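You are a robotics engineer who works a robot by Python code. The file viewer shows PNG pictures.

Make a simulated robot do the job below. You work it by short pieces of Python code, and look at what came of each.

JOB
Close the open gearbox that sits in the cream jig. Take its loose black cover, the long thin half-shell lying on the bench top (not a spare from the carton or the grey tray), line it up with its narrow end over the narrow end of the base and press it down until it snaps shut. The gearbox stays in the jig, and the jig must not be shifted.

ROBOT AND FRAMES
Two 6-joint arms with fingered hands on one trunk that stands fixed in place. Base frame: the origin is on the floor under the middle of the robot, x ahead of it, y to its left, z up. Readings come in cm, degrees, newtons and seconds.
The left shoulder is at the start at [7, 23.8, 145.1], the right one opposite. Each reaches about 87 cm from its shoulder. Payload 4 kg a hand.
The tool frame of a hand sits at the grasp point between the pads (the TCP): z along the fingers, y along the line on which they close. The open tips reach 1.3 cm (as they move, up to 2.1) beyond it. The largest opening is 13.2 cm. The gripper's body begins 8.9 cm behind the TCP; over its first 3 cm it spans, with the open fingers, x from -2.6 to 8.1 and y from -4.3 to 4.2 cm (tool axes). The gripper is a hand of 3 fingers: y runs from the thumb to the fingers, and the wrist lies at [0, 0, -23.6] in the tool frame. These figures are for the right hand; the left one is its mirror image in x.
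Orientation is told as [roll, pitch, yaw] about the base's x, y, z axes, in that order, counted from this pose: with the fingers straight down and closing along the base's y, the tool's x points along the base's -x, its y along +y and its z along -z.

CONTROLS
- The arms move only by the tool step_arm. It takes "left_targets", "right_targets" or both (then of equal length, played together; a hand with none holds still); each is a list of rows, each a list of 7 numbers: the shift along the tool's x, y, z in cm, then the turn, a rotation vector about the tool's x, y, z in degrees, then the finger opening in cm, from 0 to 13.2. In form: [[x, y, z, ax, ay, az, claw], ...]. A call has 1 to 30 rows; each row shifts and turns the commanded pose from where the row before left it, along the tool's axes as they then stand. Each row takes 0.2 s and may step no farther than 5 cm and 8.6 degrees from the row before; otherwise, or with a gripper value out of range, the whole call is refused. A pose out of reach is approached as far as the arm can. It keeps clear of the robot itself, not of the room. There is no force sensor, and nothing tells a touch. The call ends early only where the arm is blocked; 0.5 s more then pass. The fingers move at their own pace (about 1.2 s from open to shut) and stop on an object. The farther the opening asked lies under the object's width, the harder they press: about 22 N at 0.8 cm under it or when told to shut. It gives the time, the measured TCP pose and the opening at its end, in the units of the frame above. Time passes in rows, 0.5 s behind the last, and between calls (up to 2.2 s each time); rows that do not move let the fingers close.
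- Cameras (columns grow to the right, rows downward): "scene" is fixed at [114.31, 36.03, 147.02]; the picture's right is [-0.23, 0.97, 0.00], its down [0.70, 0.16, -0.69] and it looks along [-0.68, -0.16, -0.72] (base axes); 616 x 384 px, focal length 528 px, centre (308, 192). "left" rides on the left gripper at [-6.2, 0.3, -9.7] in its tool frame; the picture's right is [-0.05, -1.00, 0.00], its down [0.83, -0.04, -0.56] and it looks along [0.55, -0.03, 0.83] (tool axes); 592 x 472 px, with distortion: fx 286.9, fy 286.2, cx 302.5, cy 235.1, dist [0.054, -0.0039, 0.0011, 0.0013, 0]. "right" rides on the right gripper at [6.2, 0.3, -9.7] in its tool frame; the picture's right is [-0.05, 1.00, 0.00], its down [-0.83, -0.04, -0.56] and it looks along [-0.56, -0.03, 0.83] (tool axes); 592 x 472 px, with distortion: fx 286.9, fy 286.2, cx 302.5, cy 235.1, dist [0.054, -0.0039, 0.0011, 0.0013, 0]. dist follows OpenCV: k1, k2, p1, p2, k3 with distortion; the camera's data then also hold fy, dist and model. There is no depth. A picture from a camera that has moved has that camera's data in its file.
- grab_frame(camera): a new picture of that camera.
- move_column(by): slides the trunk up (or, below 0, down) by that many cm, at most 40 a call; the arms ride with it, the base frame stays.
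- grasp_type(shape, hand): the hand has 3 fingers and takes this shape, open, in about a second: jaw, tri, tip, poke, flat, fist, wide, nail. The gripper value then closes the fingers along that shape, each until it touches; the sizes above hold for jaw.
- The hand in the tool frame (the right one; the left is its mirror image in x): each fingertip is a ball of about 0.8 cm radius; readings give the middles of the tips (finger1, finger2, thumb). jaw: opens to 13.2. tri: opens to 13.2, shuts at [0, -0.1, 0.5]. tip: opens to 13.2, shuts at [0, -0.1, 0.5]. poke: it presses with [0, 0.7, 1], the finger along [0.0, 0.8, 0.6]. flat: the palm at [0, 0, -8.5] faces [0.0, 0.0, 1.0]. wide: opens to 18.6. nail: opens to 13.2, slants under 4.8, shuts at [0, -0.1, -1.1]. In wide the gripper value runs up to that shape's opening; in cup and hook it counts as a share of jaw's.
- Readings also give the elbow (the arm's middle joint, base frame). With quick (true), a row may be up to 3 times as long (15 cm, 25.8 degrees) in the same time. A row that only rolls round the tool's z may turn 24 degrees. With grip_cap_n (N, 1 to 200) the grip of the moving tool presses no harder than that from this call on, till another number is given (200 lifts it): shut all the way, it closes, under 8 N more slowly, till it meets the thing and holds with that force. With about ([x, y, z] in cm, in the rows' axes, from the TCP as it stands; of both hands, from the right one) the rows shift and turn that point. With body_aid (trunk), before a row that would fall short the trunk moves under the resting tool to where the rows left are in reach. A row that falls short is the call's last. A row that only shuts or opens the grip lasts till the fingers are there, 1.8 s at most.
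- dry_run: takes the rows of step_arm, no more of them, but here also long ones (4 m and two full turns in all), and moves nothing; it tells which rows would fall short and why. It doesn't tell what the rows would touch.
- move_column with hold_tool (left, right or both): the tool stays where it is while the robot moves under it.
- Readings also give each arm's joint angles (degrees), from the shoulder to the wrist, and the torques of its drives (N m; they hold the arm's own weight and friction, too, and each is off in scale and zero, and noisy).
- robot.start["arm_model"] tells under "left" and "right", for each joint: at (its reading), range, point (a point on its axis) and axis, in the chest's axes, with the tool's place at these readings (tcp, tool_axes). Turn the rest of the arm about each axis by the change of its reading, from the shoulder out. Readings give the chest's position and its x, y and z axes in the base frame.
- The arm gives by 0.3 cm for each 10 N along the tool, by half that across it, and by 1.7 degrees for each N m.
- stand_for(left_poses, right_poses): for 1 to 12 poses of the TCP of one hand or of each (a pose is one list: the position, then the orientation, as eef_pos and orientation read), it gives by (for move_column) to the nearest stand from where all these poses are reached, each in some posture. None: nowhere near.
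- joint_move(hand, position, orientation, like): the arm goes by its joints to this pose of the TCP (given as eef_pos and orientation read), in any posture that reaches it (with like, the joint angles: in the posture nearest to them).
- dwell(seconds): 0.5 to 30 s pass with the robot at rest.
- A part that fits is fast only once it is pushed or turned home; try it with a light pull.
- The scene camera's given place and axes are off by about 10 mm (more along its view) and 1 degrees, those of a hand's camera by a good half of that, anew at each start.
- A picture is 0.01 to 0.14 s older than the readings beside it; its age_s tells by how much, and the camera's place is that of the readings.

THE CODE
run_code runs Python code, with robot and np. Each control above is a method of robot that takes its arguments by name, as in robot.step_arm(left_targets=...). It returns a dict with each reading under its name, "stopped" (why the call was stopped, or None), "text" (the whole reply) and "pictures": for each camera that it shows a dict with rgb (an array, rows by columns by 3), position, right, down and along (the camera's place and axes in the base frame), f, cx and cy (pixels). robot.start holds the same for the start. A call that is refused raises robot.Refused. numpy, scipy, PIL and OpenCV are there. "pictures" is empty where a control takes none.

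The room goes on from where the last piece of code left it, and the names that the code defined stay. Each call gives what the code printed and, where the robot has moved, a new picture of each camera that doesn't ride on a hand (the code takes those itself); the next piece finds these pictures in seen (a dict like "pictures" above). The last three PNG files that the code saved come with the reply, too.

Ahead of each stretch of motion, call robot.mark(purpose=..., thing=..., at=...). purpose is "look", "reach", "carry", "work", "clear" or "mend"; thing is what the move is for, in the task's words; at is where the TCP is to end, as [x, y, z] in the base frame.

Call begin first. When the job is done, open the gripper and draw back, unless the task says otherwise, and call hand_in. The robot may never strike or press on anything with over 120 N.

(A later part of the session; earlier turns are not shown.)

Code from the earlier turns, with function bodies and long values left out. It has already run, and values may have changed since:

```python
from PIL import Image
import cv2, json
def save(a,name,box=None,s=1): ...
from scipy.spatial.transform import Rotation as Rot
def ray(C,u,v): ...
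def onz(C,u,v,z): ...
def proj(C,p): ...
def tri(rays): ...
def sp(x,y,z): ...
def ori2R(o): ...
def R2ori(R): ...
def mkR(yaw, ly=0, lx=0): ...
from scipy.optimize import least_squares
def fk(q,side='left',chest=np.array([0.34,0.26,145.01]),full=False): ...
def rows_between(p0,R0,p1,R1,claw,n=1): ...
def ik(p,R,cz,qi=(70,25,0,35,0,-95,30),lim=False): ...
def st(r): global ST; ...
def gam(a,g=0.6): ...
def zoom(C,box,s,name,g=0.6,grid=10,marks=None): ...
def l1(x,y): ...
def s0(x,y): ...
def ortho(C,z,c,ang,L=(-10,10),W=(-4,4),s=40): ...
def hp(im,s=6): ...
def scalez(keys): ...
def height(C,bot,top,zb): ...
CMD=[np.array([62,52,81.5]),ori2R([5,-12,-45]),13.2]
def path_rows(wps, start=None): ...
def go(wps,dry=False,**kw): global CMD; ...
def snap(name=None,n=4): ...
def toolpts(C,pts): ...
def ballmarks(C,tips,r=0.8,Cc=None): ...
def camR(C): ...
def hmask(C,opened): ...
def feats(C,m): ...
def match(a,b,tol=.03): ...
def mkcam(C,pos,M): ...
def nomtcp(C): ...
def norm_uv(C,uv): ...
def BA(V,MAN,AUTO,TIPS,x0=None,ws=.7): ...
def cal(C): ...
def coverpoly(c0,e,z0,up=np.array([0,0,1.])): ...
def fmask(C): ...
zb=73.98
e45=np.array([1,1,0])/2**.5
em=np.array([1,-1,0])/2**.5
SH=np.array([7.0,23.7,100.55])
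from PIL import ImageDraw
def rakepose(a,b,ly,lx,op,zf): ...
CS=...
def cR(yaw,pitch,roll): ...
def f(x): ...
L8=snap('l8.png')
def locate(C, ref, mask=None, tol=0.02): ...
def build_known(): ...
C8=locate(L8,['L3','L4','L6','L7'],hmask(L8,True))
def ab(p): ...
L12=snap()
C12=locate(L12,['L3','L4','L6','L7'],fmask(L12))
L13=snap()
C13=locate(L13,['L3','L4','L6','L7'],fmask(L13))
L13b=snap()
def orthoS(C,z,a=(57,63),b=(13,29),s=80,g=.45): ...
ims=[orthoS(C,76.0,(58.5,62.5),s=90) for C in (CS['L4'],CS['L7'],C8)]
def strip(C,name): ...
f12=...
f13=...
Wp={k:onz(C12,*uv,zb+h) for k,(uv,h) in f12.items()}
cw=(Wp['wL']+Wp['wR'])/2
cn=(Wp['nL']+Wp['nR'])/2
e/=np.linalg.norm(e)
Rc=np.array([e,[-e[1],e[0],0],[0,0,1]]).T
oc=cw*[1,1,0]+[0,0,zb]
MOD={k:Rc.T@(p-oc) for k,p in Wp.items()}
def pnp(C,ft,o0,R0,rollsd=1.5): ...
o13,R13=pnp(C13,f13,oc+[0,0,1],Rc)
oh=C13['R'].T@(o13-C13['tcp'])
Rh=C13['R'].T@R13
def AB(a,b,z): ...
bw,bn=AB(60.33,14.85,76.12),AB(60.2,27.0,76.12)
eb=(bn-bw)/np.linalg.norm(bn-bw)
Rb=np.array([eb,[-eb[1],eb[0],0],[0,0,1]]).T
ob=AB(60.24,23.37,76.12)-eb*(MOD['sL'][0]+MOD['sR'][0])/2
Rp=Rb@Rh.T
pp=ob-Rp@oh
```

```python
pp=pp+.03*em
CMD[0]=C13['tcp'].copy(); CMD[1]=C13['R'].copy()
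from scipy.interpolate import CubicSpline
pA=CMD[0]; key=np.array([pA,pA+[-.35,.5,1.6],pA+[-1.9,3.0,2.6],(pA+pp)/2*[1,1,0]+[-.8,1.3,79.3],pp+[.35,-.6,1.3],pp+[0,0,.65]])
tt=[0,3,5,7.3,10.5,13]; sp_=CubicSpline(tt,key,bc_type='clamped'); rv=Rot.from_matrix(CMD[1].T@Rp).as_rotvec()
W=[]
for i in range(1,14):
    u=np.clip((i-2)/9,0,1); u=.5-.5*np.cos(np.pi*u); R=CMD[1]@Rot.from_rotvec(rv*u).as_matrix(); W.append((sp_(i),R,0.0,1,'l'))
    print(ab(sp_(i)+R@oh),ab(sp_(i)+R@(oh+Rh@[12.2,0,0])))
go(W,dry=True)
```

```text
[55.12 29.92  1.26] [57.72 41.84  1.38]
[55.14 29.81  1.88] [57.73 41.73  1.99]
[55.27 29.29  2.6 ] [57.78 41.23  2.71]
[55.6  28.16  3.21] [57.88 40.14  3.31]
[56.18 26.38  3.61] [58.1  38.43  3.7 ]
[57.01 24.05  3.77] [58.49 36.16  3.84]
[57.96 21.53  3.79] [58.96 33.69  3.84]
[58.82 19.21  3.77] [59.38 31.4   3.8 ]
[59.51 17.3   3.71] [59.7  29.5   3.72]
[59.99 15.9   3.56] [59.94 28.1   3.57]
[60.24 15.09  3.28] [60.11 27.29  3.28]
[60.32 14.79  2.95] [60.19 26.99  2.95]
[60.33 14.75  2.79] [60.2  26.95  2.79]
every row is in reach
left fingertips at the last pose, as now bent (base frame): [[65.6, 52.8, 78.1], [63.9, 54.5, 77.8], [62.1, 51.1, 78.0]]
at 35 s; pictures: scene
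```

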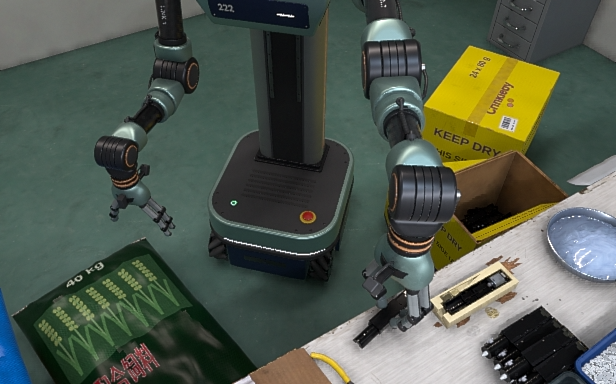

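```python
robot.mark(purpose='carry',thing='loose black cover',at=[float(v) for v in pp])
go(W)
L14=snap('l14.png',n=6)
def fmask2():
    m=np.full((472,592),255,np.uint8)
    cv2.fillPoly(m,[np.array([(90,250),(175,180),(285,170),(290,15),(372,15),(365,200),(460,215),(575,285),(592,472),(400,472),(420,330),(345,280),(345,315),(280,315),(250,310),(255,472),(85,472)]),np.array([(200,472),(320,440),(470,445),(470,472)])],0)
    return m
C14=locate(L14,['L1','L2','L3','L4','L6'],fmask2())
zoom(L14,(230,0,420,340),4,'a.png',g=.5); strip(L14,'b.png')
```

```text
t 38.5 pos [63.34, 52.36, 78.43] ori [1.6, -5.3, -45.6] open 2.25 q [68.4, 30.8, 0.0, 41.0, 16.4, -108.2, 21.5] chest [0.25, 0.05, 100.5] stopped None
 cmd [63.5  52.42 78.29] [  1.65  -5.41 -46.04] tips [[-1.2, 1.77, 0.53], [1.17, 1.83, 0.51], [-0.1, -1.84, 0.38]] tq [16.2, 3.44, 0.09, 5.21, 0.04, 0.16, -0.08]
located 119 [-0.02  0.03 -0.08  0.   -0.01  0.04] res 0.18 tcp [63.26 52.36 78.36] [  1.58  -5.33 -45.63]
at 39 s; pictures: scene, l14.png, a.png, b.png
```

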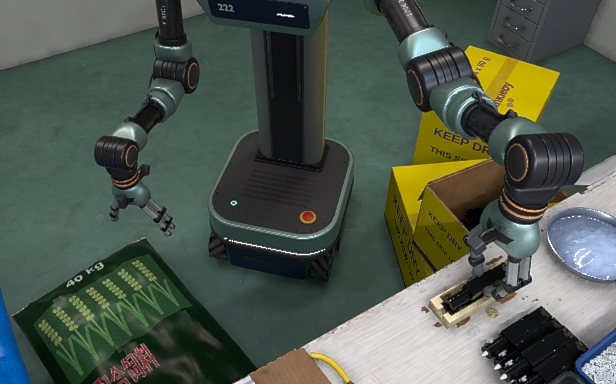

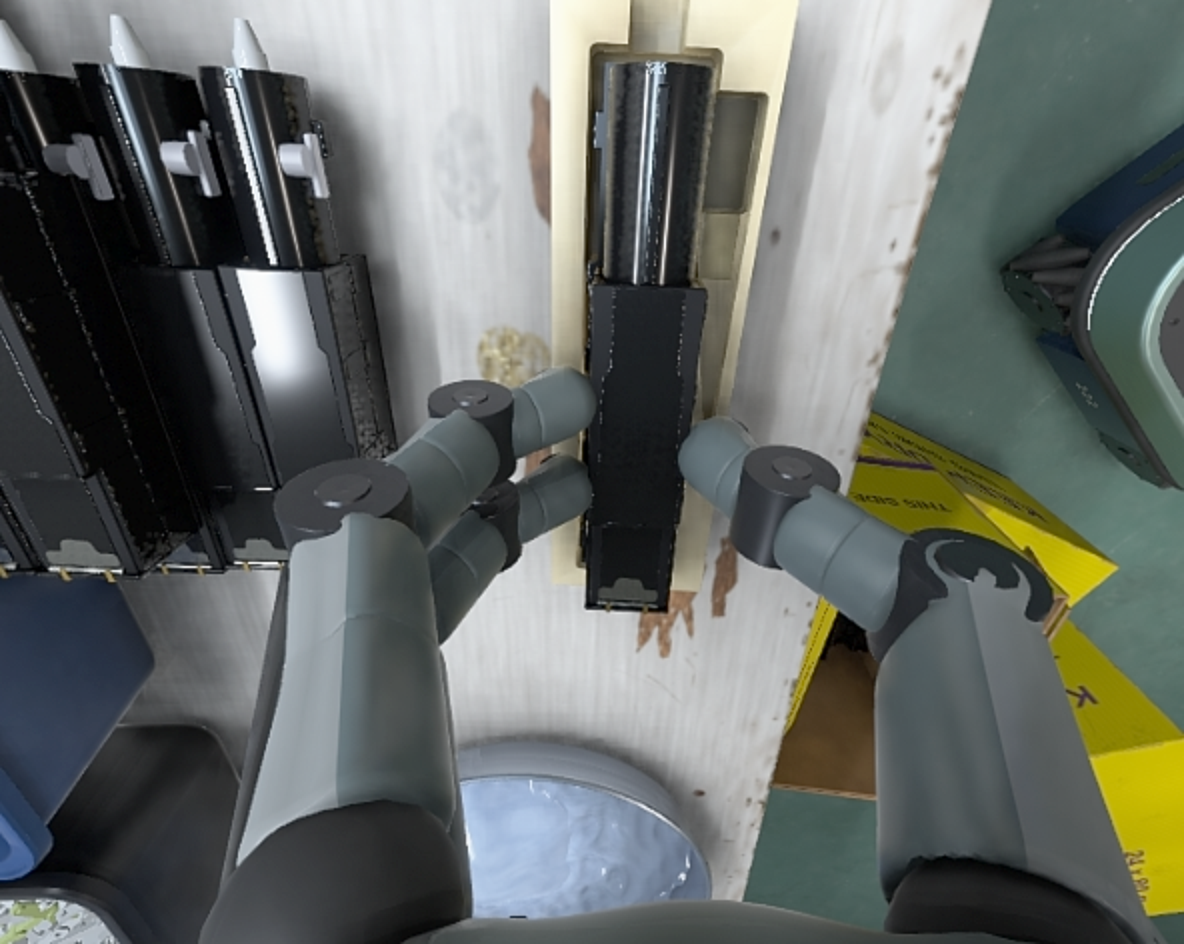

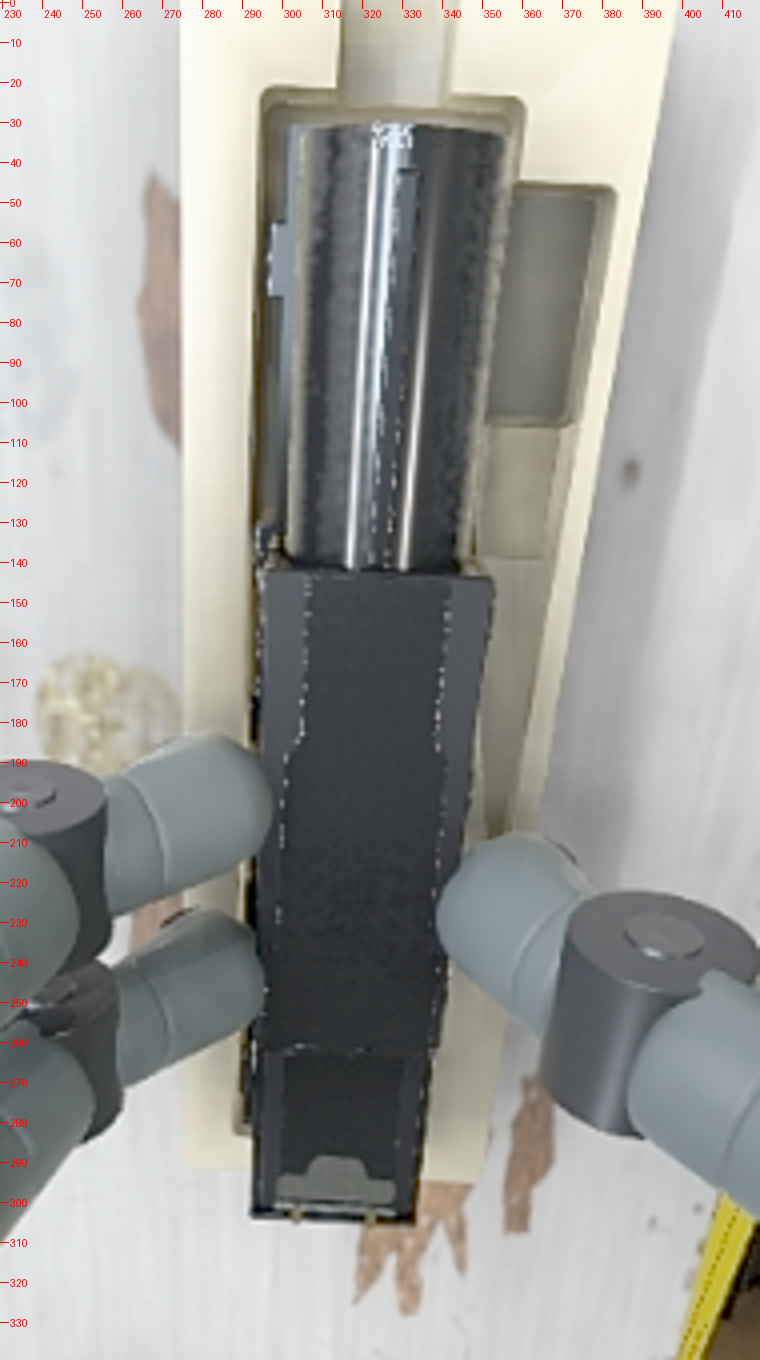

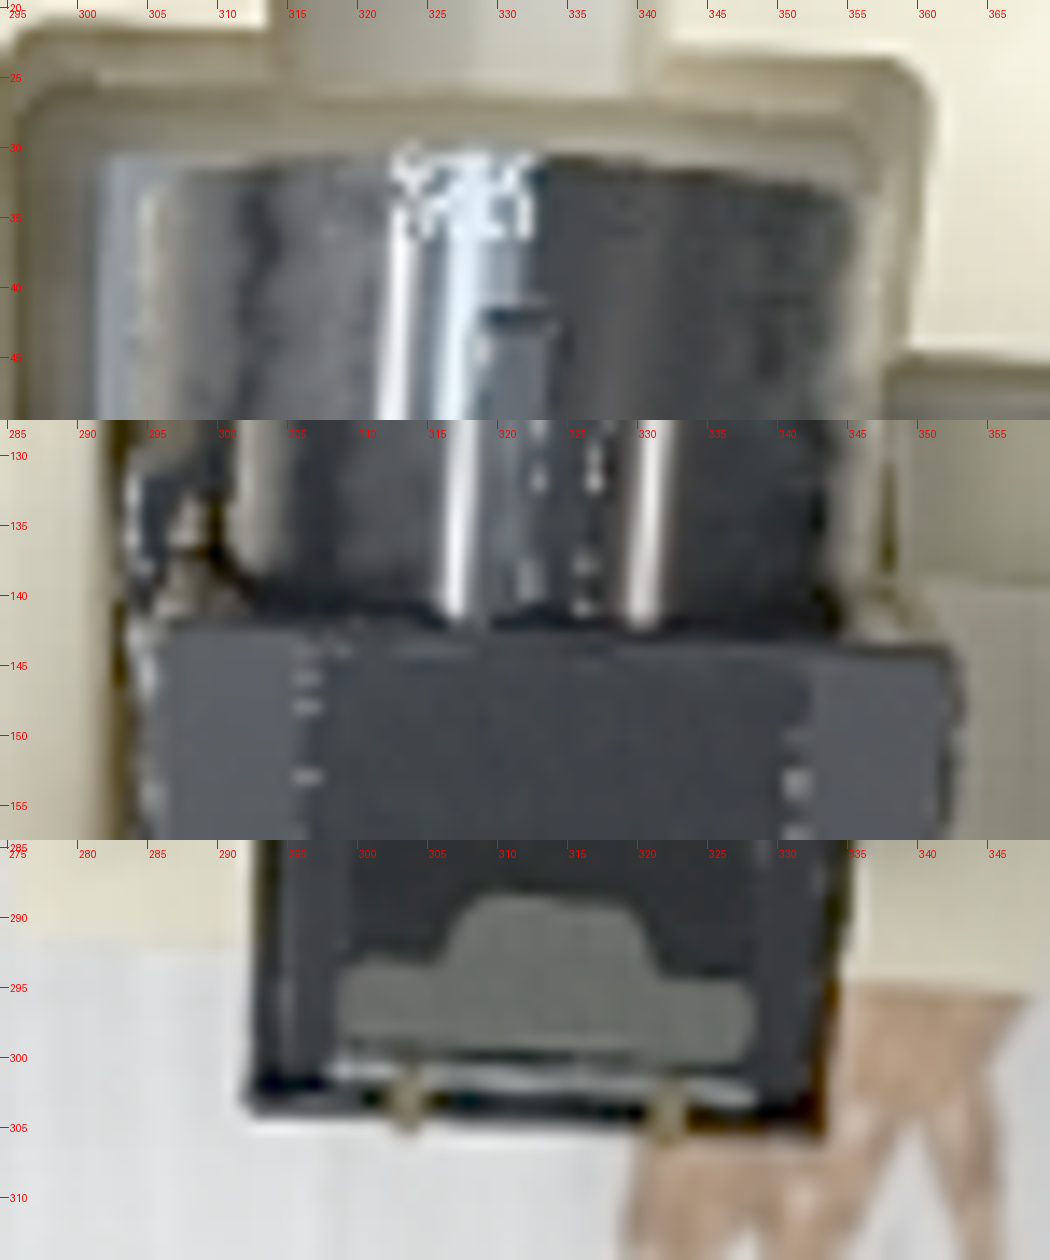

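```python
f14={'nL':(304.6,32.8),'nR':(357.8,34.3),'nT':(330.5,30.1),'sL':(295.9,141.7),'sR':(352.8,144.1),'sLb':(297,136.6),'sRb':(349.2,139),'wL':(292,303.9),'wR':(333.3,305.7),'pl':(313.7,288.4),'p1':(303.6,302.9),'p2':(322.1,303.9)}
o14,R14=pnp(C14,f14,C14['tcp']+C14['R']@oh,C14['R']@Rh)
for n,uv,z in [('base nL',(301.4,30.3),76.12),('base stepL',(293.5,130.8),76.12),('pocket nL',(294.6,21.2),75.98),('pocket nR',(361.2,23.8),75.98),('pocket wL',(287.3,283.2),75.98),('j4',(349.5,295.6),75.98),('tab top',(296.8,55.3),76.12),('tab bot',(296.2,73.3),76.12)]: print(n,ab(onz(C14,*uv,z)))
for n,uv,z in [('base nL',(290.7,41.7),76.12),('base nR',(328.3,44.3),76.12),('stepL',(283.3,118.5),76.12),('stepR',(325,121),76.12),('pocket nL',(285.8,35.3),75.98),('pocket nR',(335.3,38.2),75.98),('pocket wL',(276.5,255),75.98),('pocket wR',(313.2,259.5),75.98),('j4',(330.4,270.2),75.98),('tab top',(286.5,59.7),76.12),('tab bot',(286,73.3),76.12),('bwL',(278.3,252),76.12),('bwR',(311.5,256),76.12)]: print('L2',n,ab(onz(CS['L2'],*uv,z)))
```

```text
pnp res 0.3 ypr [-44.97   0.44   0.  ] sd [0.01 0.01 0.01 0.38 0.14 0.05]
  s 0 [60.09 14.61  2.93]
  s 8.5 [60.09 23.11  2.87]
  s 12.15 [60.09 26.76  2.84]
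base nL [61.19 26.99  2.14]
base stepL [61.42 23.35  2.14]
pocket nL [61.47 27.28  2.  ]
pocket nR [58.91 27.27  2.  ]
pocket wL [61.61 14.52  2.  ]
j4 [57.76 13.78  2.  ]
tab top [61.35 26.2   2.14]
tab bot [61.36 25.58  2.14]
L2 base nL [61.19 26.98  2.14]
L2 base nR [59.25 26.96  2.14]
L2 stepL [61.44 23.35  2.14]
L2 stepR [59.06 23.37  2.14]
L2 pocket nL [61.47 27.26  2.  ]
L2 pocket nR [58.93 27.26  2.  ]
L2 pocket wL [61.59 14.58  2.  ]
L2 pocket wR [59.03 14.5   2.  ]
L2 j4 [57.77 13.79  2.  ]
L2 tab top [61.37 26.19  2.14]
L2 tab bot [61.38 25.57  2.14]
L2 bwL [61.45 14.89  2.14]
L2 bwR [59.17 14.82  2.14]
at 39 s; pictures: none, as the robot has not moved
```

```python
bw,bn=AB(60.315,14.85,76.12),AB(60.22,26.97,76.12); eb=(bn-bw)/np.linalg.norm(bn-bw); Rb=np.array([eb,[-eb[1],eb[0],0],[0,0,1]]).T
ob=AB(60.248,23.38,76.12)-eb*8.655
def correction(C,o,R,dz,keep_roll=True):
    oh=C['R'].T@(o-C['tcp']); Rh=C['R'].T@R
    Rp=Rb@Rh.T; return ob+[0,0,dz]-Rp@oh,Rp
pn,Rn=correction(C14,o14,R14,.33); print(pn-C14['tcp'],R2ori(Rn))
CMD[0]=C14['tcp'].copy(); CMD[1]=C14['R'].copy()
go([(pn,Rn,0.0,3,'io')])
L15=snap(n=6); C15=locate(L15,['L1','L2','L3','L4','L6'],fmask2())
zoom(L15,(230,0,420,340),4,'a.png',g=.5); strip(L15,'b.png')
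```

```text
[ 0.2   0.06 -0.43] [  1.58  -5.77 -46.11]
t 39.6 pos [63.64, 52.29, 77.95] ori [1.6, -6.0, -46.1] open 2.25 q [68.0, 30.9, 0.0, 40.5, 17.2, -107.2, 21.0] chest [0.24, 0.06, 100.5] stopped None
 cmd [63.46 52.42 77.94] [  1.58  -5.77 -46.11] tips [[-1.2, 1.77, 0.53], [1.17, 1.83, 0.51], [-0.1, -1.84, 0.38]] tq [16.18, 3.51, -0.12, 5.4, 0.01, 0.19, -0.1]
located 112 [-0.08  0.03 -0.03 -0.03  0.01 -0.04] res 0.22 tcp [63.46 52.35 77.9 ] [  1.55  -6.03 -46.13]
at 40 s; pictures: scene, a.png, b.png
```

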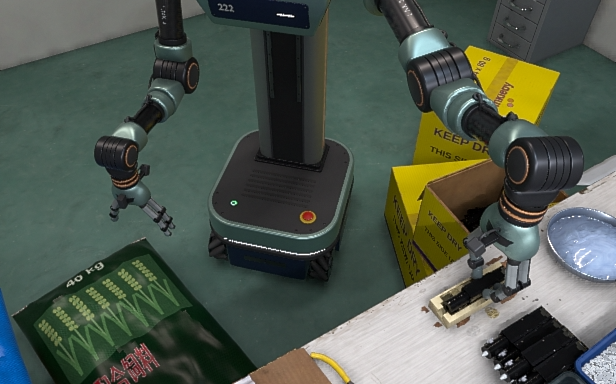

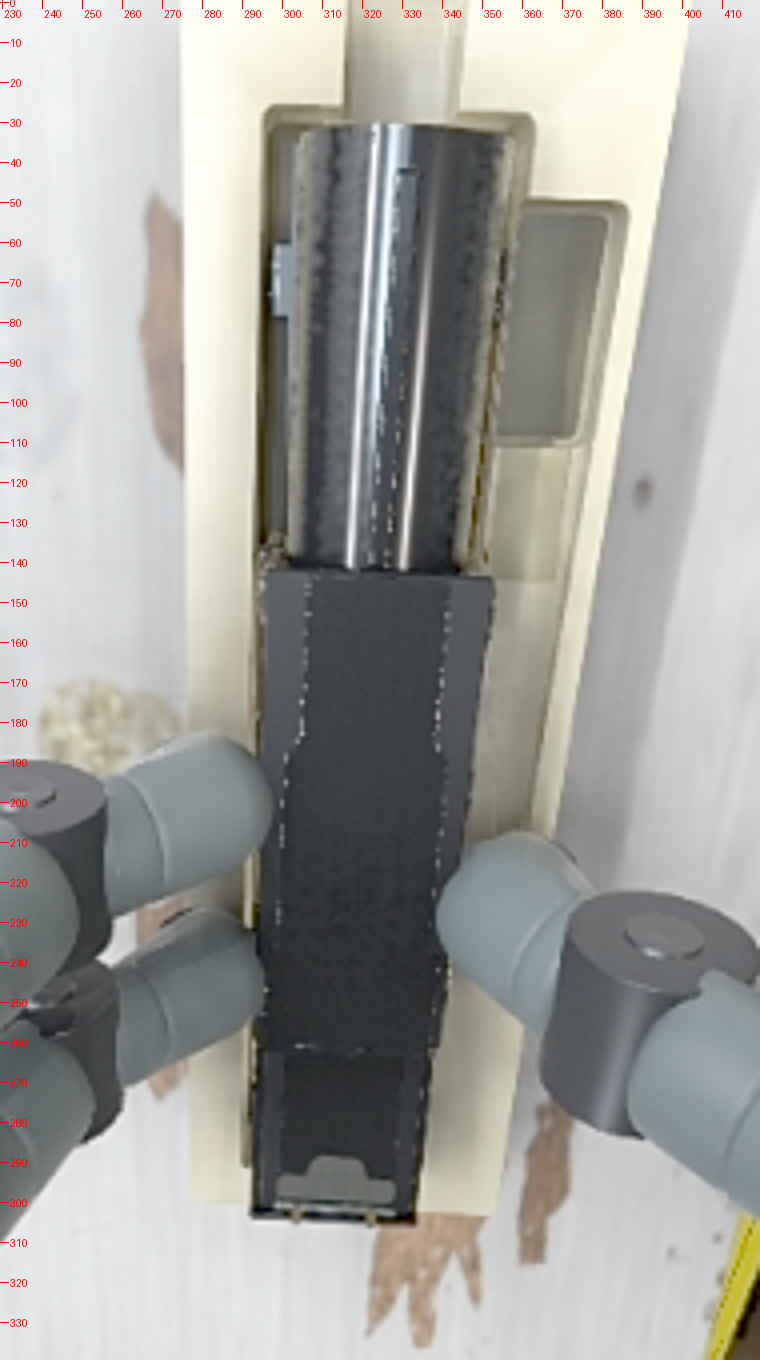

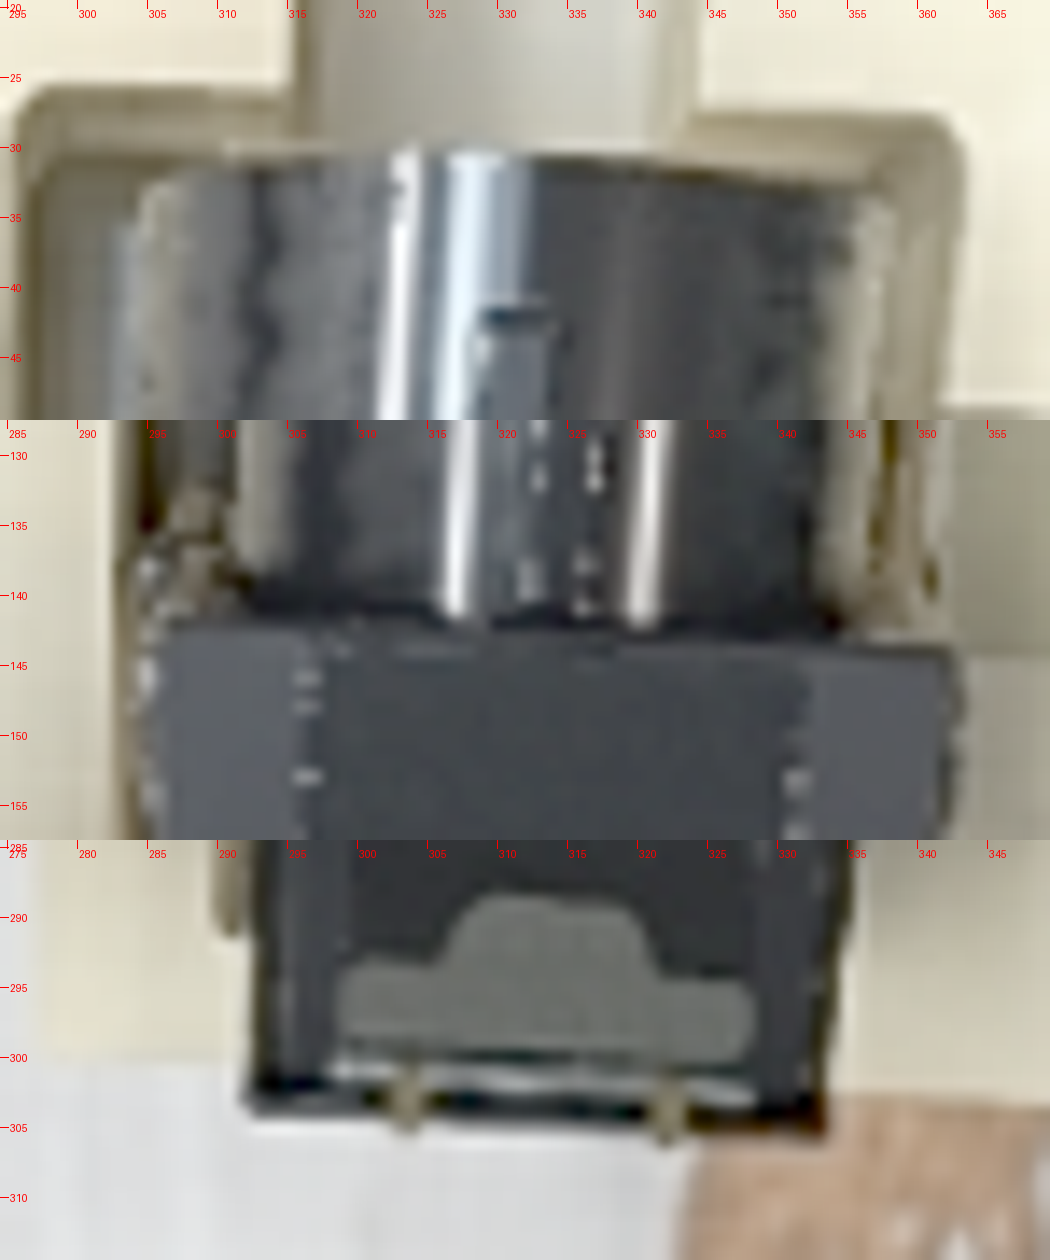

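```python
o15,R15=pnp(C15,f14,C15['tcp']+C15['R']@oh,C15['R']@Rh)
for n,uv,z in [('base nL',(302.7,35.7),76.12),('pocket nL',(295.6,25.5),75.98),('pocket nR',(363.5,28),75.98),('tab top',(297.8,60.2),76.12),('tab bot',(297.2,78.6),76.12),('pocket wL',(289.5,291.3),75.98)]: print(n,ab(onz(C15,*uv,z)))
print([ab(ob+eb*s_) for s_ in (0,8.5,12.15)])
pn,Rn=correction(C15,o15,R15,0); print(pn-C15['tcp'],R2ori(Rn),R2ori(C15['R']))
```

```text
pnp res 0.3 ypr [-45.48  -0.26  -0.03] sd [0.01 0.01 0.01 0.38 0.14 0.05]
  s 0 [60.26 14.78  2.4 ]
  s 8.5 [60.19 23.28  2.44]
  s 12.15 [60.16 26.93  2.46]
base nL [61.19 26.98  2.14]
pocket nL [61.47 27.29  2.  ]
pocket nR [58.92 27.27  2.  ]
tab top [61.36 26.2   2.14]
tab bot [61.37 25.58  2.14]
pocket wL [61.62 14.53  2.  ]
[array([60.32, 14.73,  2.14]), array([60.25, 23.23,  2.14]), array([60.22, 26.87,  2.14])]
[ 0.    0.07 -0.29] [  1.58  -5.77 -46.11] [  1.55  -6.03 -46.13]
at 40 s; pictures: none, as the robot has not moved
```

```python
CMD[0]=C15['tcp'].copy(); CMD[1]=C15['R'].copy()
Rn=Rot.from_matrix([Rn,C15['R']]).mean().as_matrix()
go([(pn-[0,0,.12],Rn,0.0,3,'io')])
L16=snap(n=6); C16=locate(L16,['L1','L2','L3','L4','L6'],fmask2())
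zoom(L16,(230,0,420,340),4,'a.png',g=.5); strip(L16,'b.png')
```

```text
t 40.3 pos [63.57, 52.39, 77.67] ori [1.6, -6.0, -46.1] open 2.24 q [68.1, 30.9, 0.0, 39.9, 17.1, -106.7, 20.8] chest [0.24, 0.05, 100.5] stopped None
 cmd [63.46 52.42 77.49] [  1.57  -5.9  -46.12] tips [[-1.2, 1.77, 0.53], [1.17, 1.83, 0.51], [-0.1, -1.84, 0.38]] tq [15.69, 4.13, 0.02, 5.67, 0.09, 0.1, -0.07]
located 105 [-0.02 -0.02  0.04 -0.03  0.01 -0.  ] res 0.23 tcp [63.54 52.41 77.67] [  1.58  -5.99 -46.11]
at 40 s; pictures: scene, a.png, b.png
```

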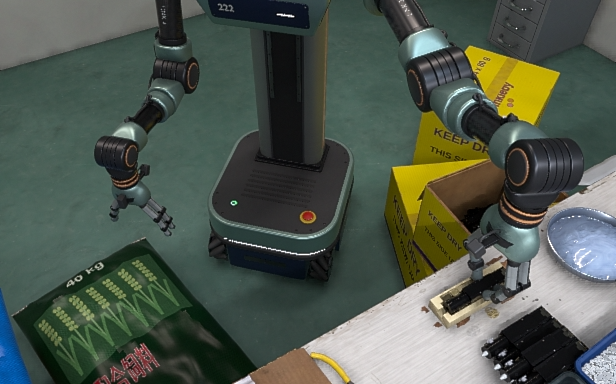

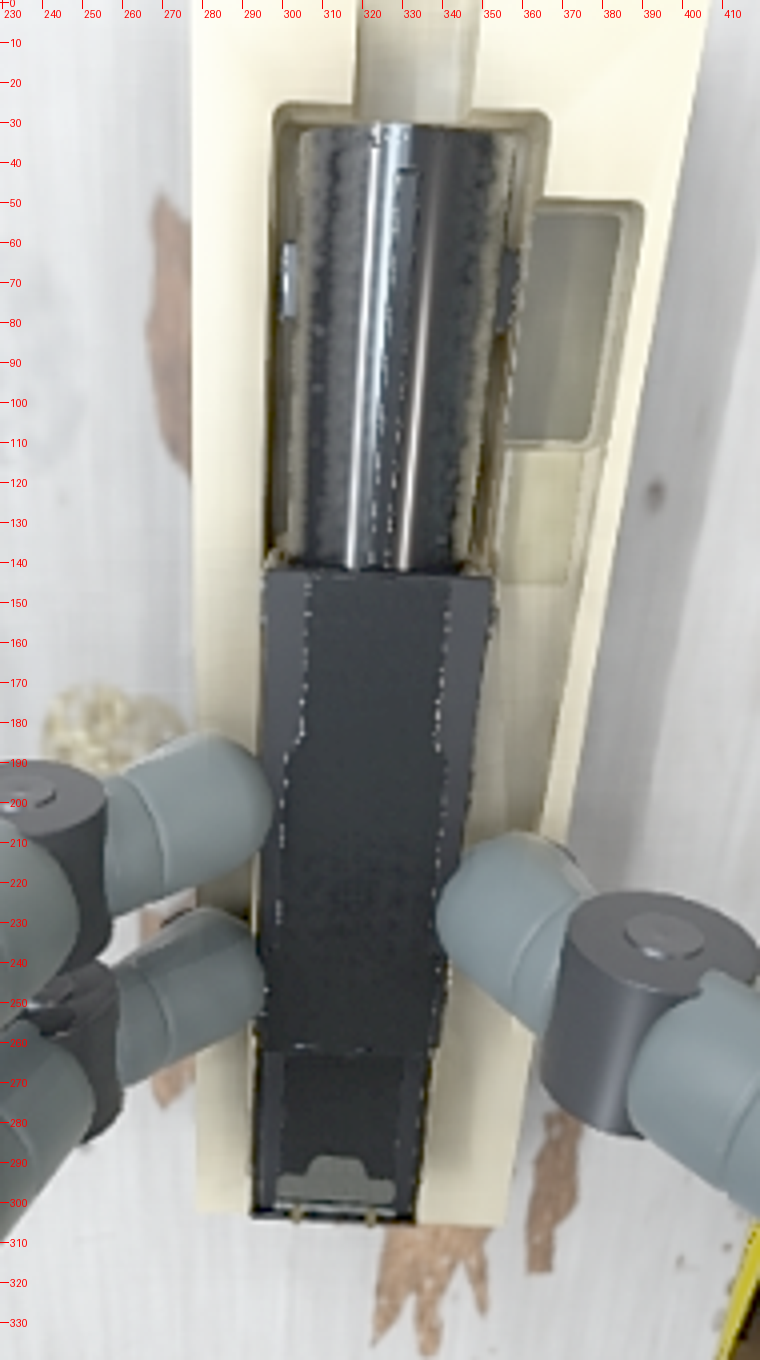

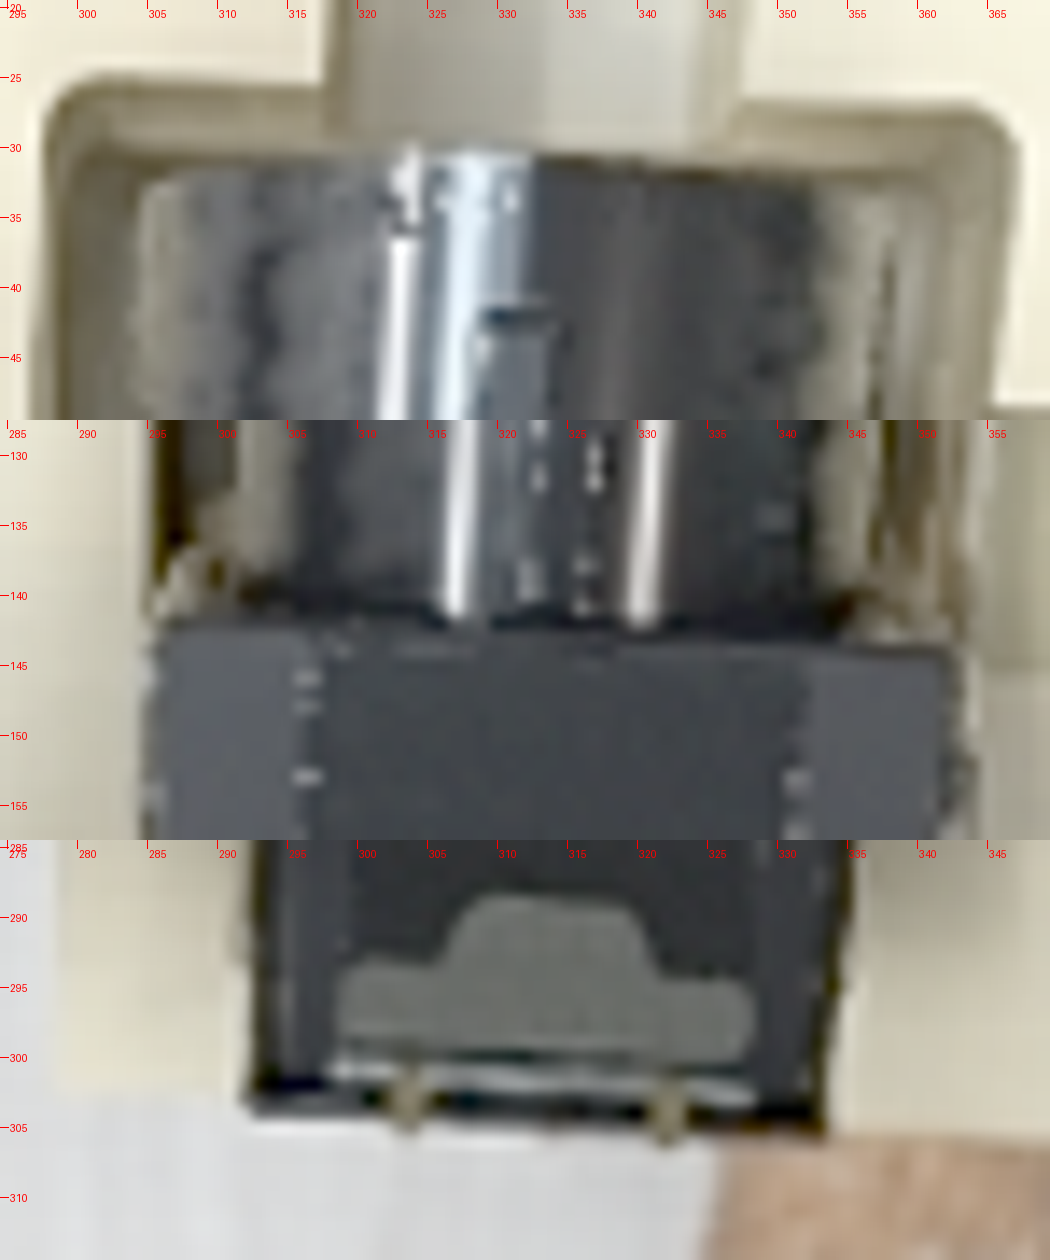

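```python
o16,R16=pnp(C16,f14,C16['tcp']+C16['R']@oh,C16['R']@Rh)
pn2,_=correction(C16,o16,R16,0); dlt=pn2-C16['tcp']; print(dlt)
go([(CMD[0]+[dlt[0]*.7,dlt[1]*.7,-.3],CMD[1],0.0,2,'io')])
L17=snap(n=6); C17=locate(L17,['L1','L2','L3','L4','L6'],fmask2())
zoom(L17,(230,0,420,340),4,'a.png',g=.5); strip(L17,'b.png')
```

```text
pnp res 0.3 ypr [-45.45  -0.22  -0.01] sd [0.01 0.01 0.01 0.38 0.14 0.05]
  s 0 [60.36 14.79  2.18]
  s 8.5 [60.29 23.29  2.21]
  s 12.15 [60.26 26.94  2.23]
[-0.07  0.01 -0.06]
t 40.9 pos [63.6, 52.45, 77.56] ori [1.9, -6.0, -46.0] open 2.27 q [67.7, 31.0, 0.0, 40.2, 17.3, -106.5, 20.8] chest [0.31, 0.05, 100.5] stopped None
 cmd [63.41 52.43 77.19] [  1.57  -5.9  -46.12] tips [[-1.2, 1.77, 0.53], [1.21, 1.83, 0.35], [-0.1, -1.84, 0.38]] tq [12.81, 4.3, 0.03, 4.08, -0.04, 0.06, -0.04]
located 105 [ 0.   -0.03  0.06 -0.02  0.03 -0.07] res 0.26 tcp [63.52 52.43 77.55] [  1.85  -6.05 -46.2 ]
at 41 s; pictures: scene, a.png, b.png
```

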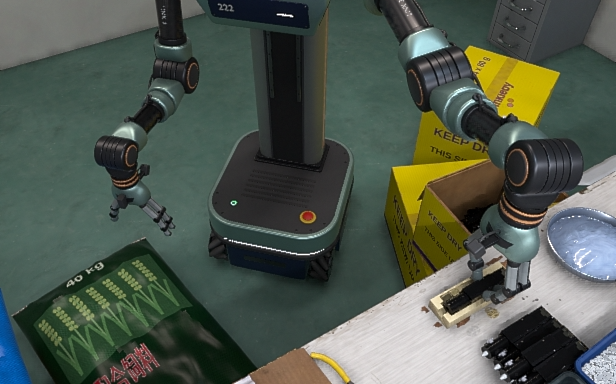

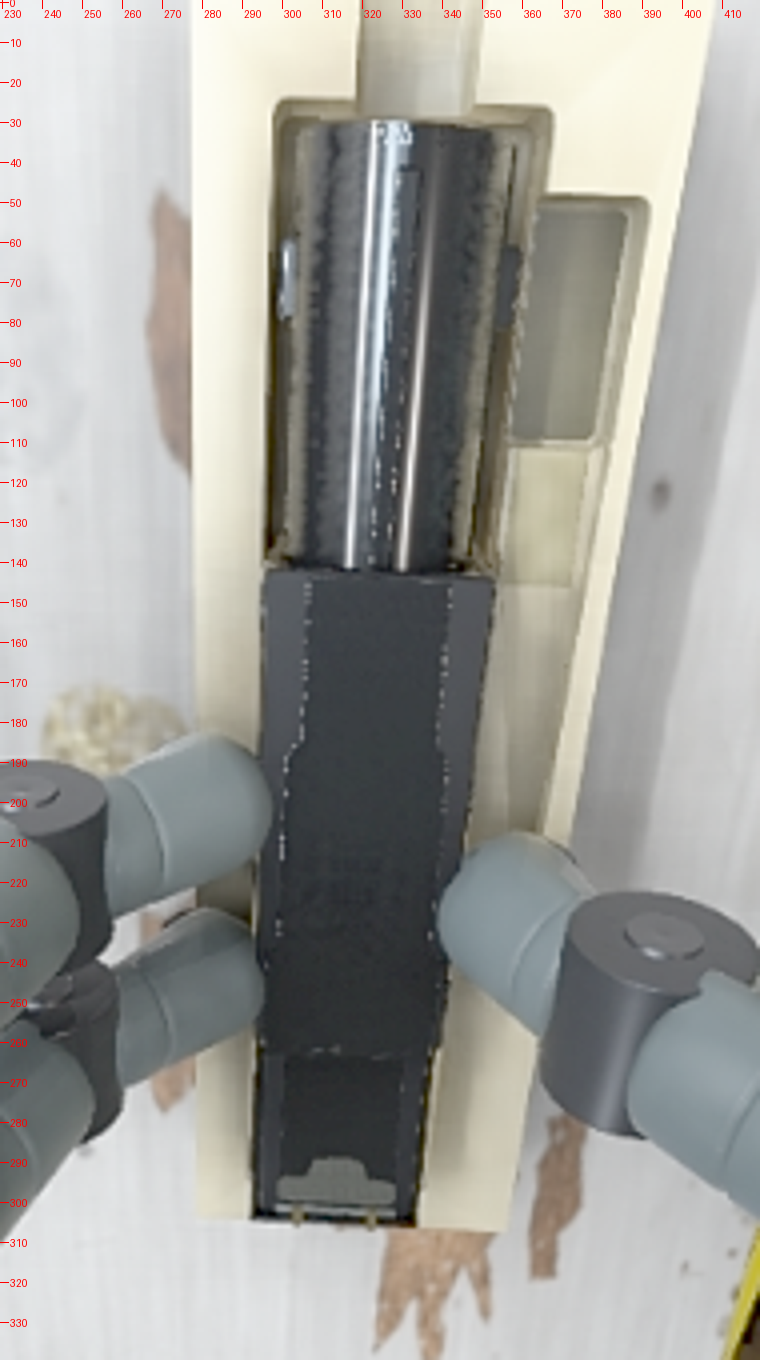

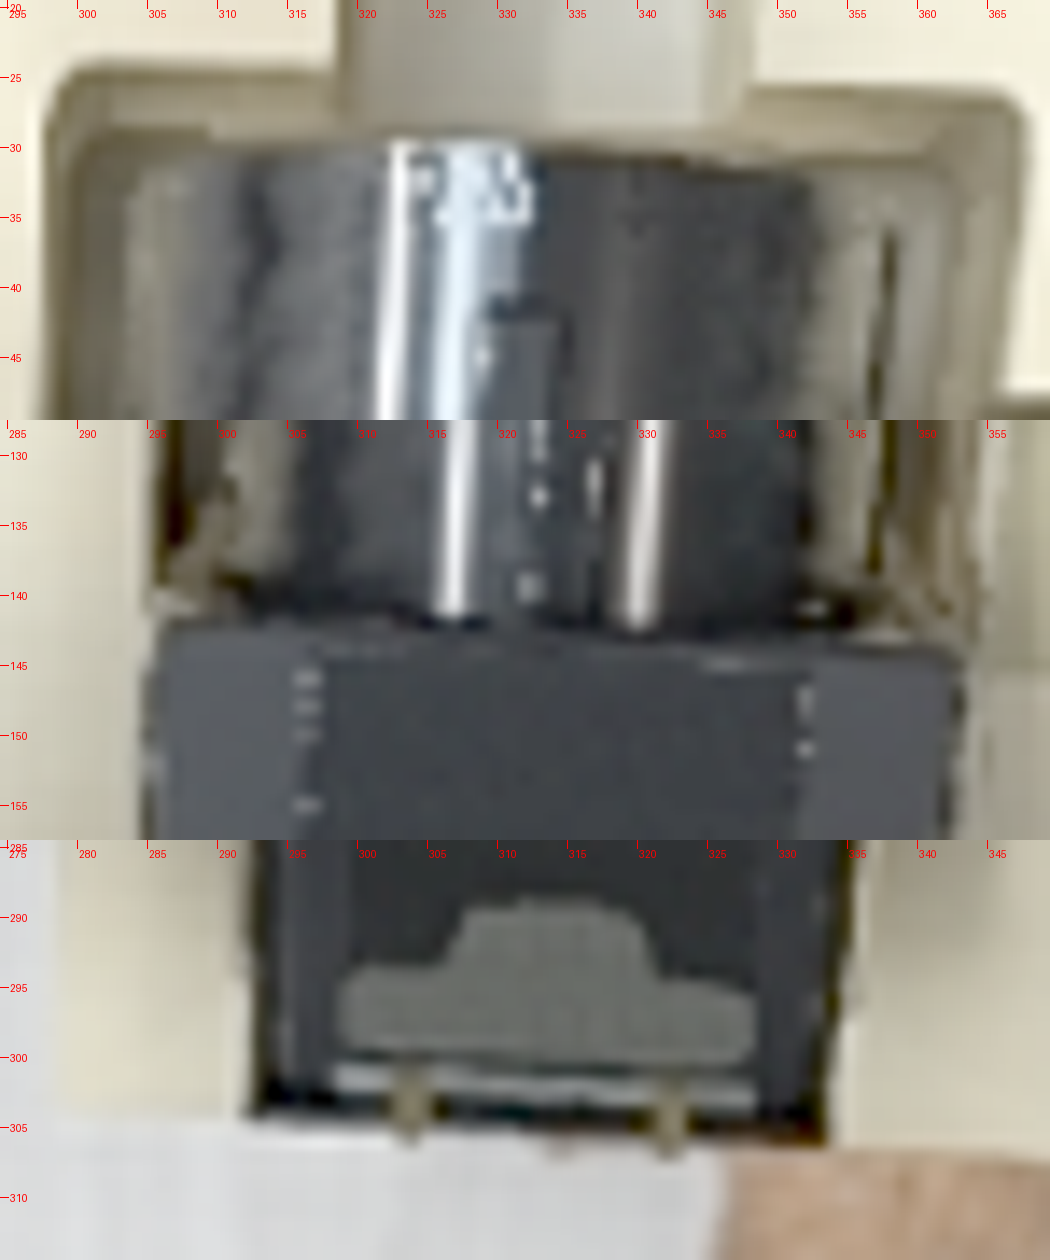

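```python
pS=CMD[0].copy()
robot.mark(purpose='work',thing='cover on the gearbox',at=[64.3,51.6,78.2])
go([(pS+[0,0,.2],CMD[1],2.6,1,'l'),(pS+[0,0,.2],CMD[1],3.4,1,'l'),(pS+[0,0,2.2],CMD[1],3.4,4,'io')])
L18=snap(n=8); C18=locate(L18,['L1','L2','L3','L4','L6'],fmask2())
zoom(L18,(230,0,420,340),4,'a.png',g=.5)
```

```text
t 43.0 pos [63.46, 52.47, 79.36] ori [1.7, -6.0, -46.1] open 3.37 q [70.2, 30.9, 0.0, 39.7, 16.2, -108.4, 20.6] chest [0.35, 0.1, 100.49] stopped None
 cmd [63.41 52.43 79.39] [  1.57  -5.9  -46.12] tips [[-1.18, 2.45, 0.48], [1.2, 2.47, 0.5], [0.0, -2.67, 0.43]] tq [16.17, 3.1, 0.06, 5.33, 0.0, 0.11, -0.04]
located 145 [-0.02  0.03 -0.02 -0.02  0.02  0.04] res 0.17 tcp [63.46 52.54 79.41] [  1.64  -6.01 -46.13]
at 43 s; pictures: scene, a.png
```

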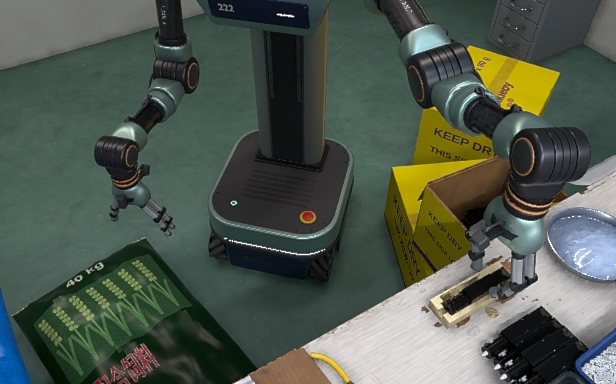

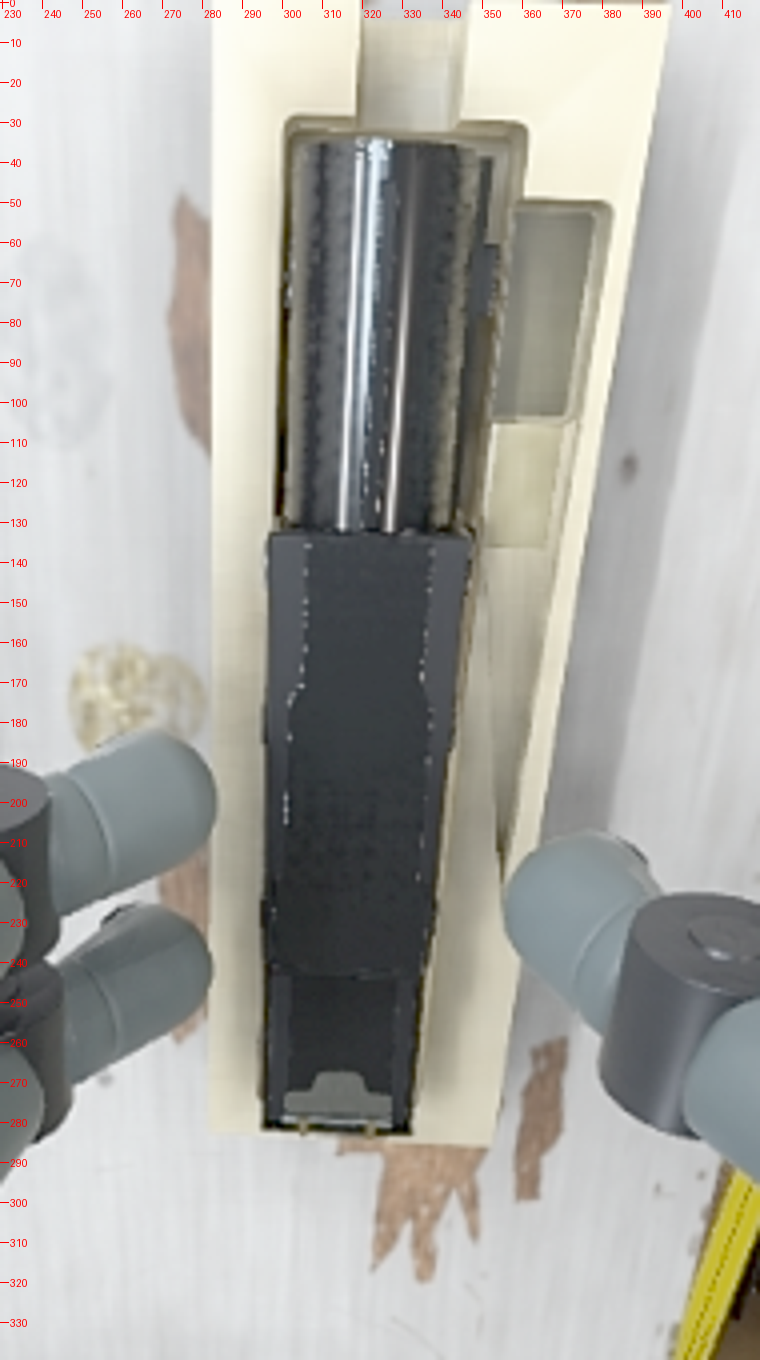

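```python
def strip2(C,name,boxes,s=14,g=.5):
    a=[]
    for box in boxes:
        zoom(C,box,s,'tmp.png',g=g,grid=5); a.append(np.array(Image.open('tmp.png')))
    import os; os.remove('tmp.png'); save(np.vstack(a),name)
strip2(L18,'a.png',[(290,24,365,84),(285,120,360,145)]); strip2(L18,'b.png',[(280,230,355,292)])
```

```text
at 43 s; pictures: a.png, b.png
```

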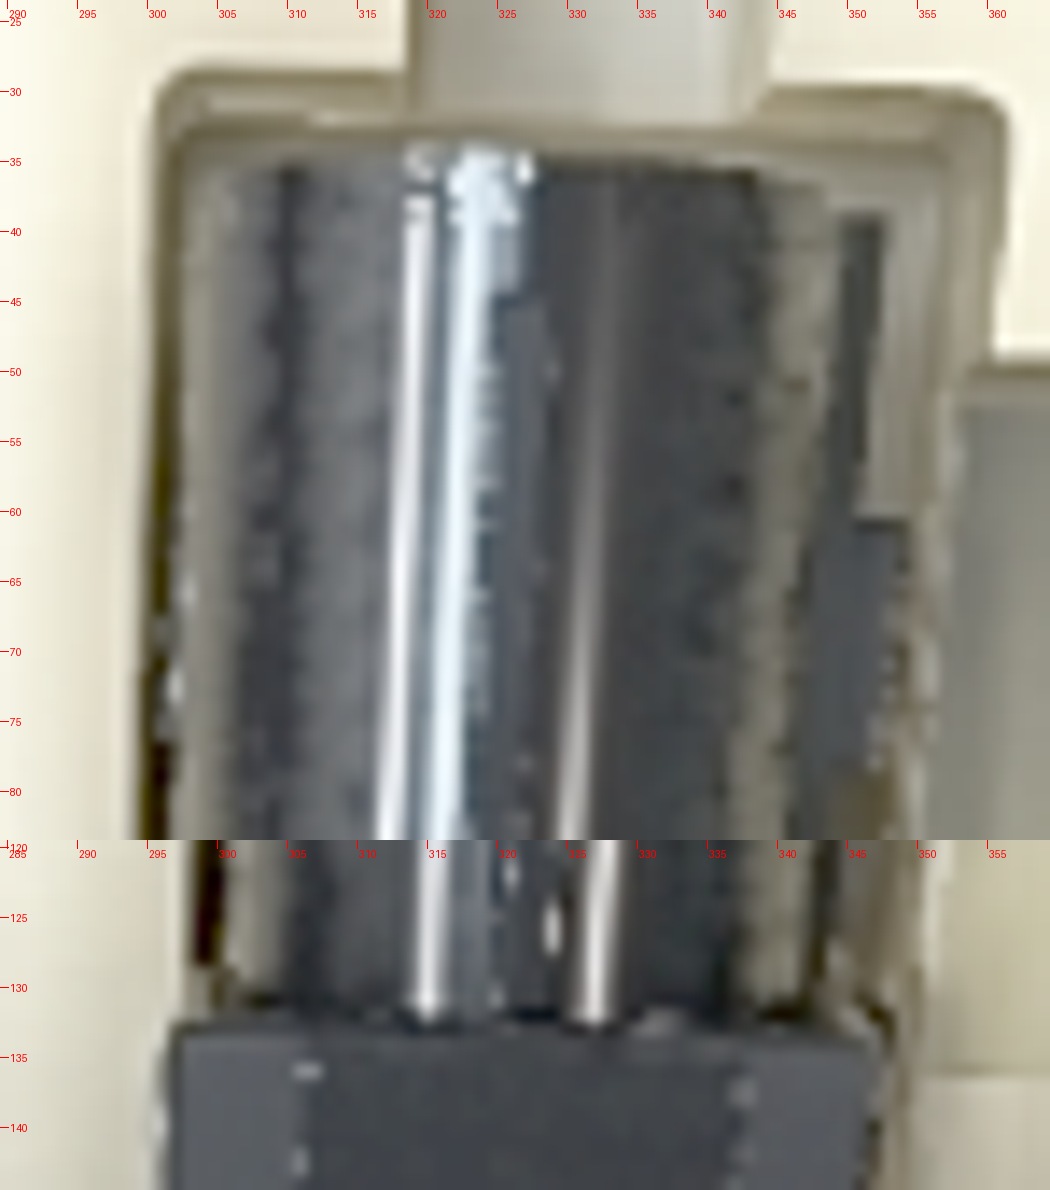

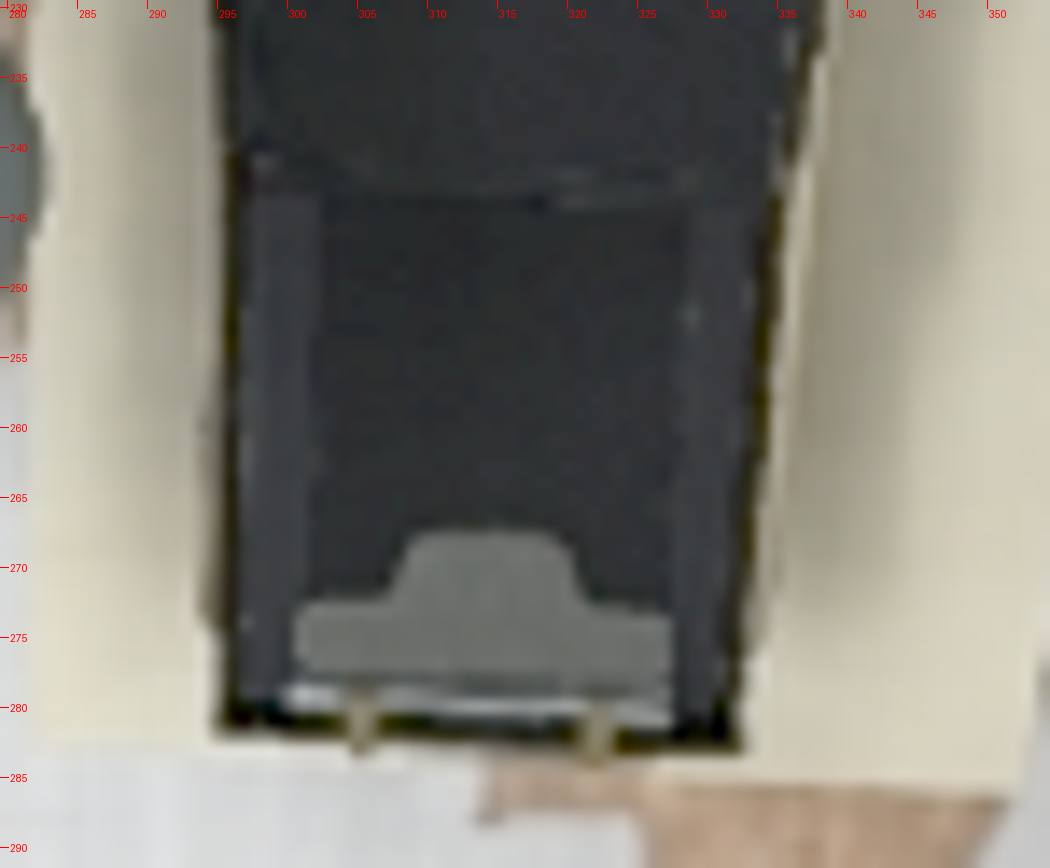

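```python
f18={'nL':(302.3,36),'nR':(348.8,37.2),'nT':(325.5,34.2),'sL':(296.5,132.6),'sR':(346.5,134),'wL':(294.7,282),'wR':(332.6,283.5),'pl':(314.3,267.3),'p1':(305.2,281),'p2':(322,282)}
o18,R18=pnp(C18,f18,ob,Rb)
for n,uv,z in [('base nR',(352.8,38.8),76.12),('tabR top',(354.3,60.5),76.12),('pocket nL',(300.3,28.3),75.98),('pocket nR',(361.6,30.2),75.98),('j4',(352.5,286.3),75.98)]: print(n,ab(onz(C18,*uv,z)))
print('L2 tabR',ab(onz(CS['L2'],330,62.5,76.12)))
print([ab(ob+eb*s_) for s_ in (0,8.5,12.15)])
```

```text
pnp res 0.65 ypr [-44.65  -0.6    0.42] sd [0.01 0.01 0.02 0.5  0.19 0.05]
  s 0 [60.34 14.75  2.09]
  s 8.5 [60.39 23.25  2.18]
  s 12.15 [60.42 26.9   2.22]
base nR [59.27 26.95  2.14]
tabR top [59.11 26.19  2.14]
pocket nL [61.49 27.27  2.  ]
pocket nR [58.92 27.26  2.  ]
j4 [57.76 13.78  2.  ]
L2 tabR [59.08 26.18  2.14]
[array([60.32, 14.73,  2.14]), array([60.25, 23.23,  2.14]), array([60.22, 26.87,  2.14])]
at 43 s; pictures: none, as the robot has not moved
```

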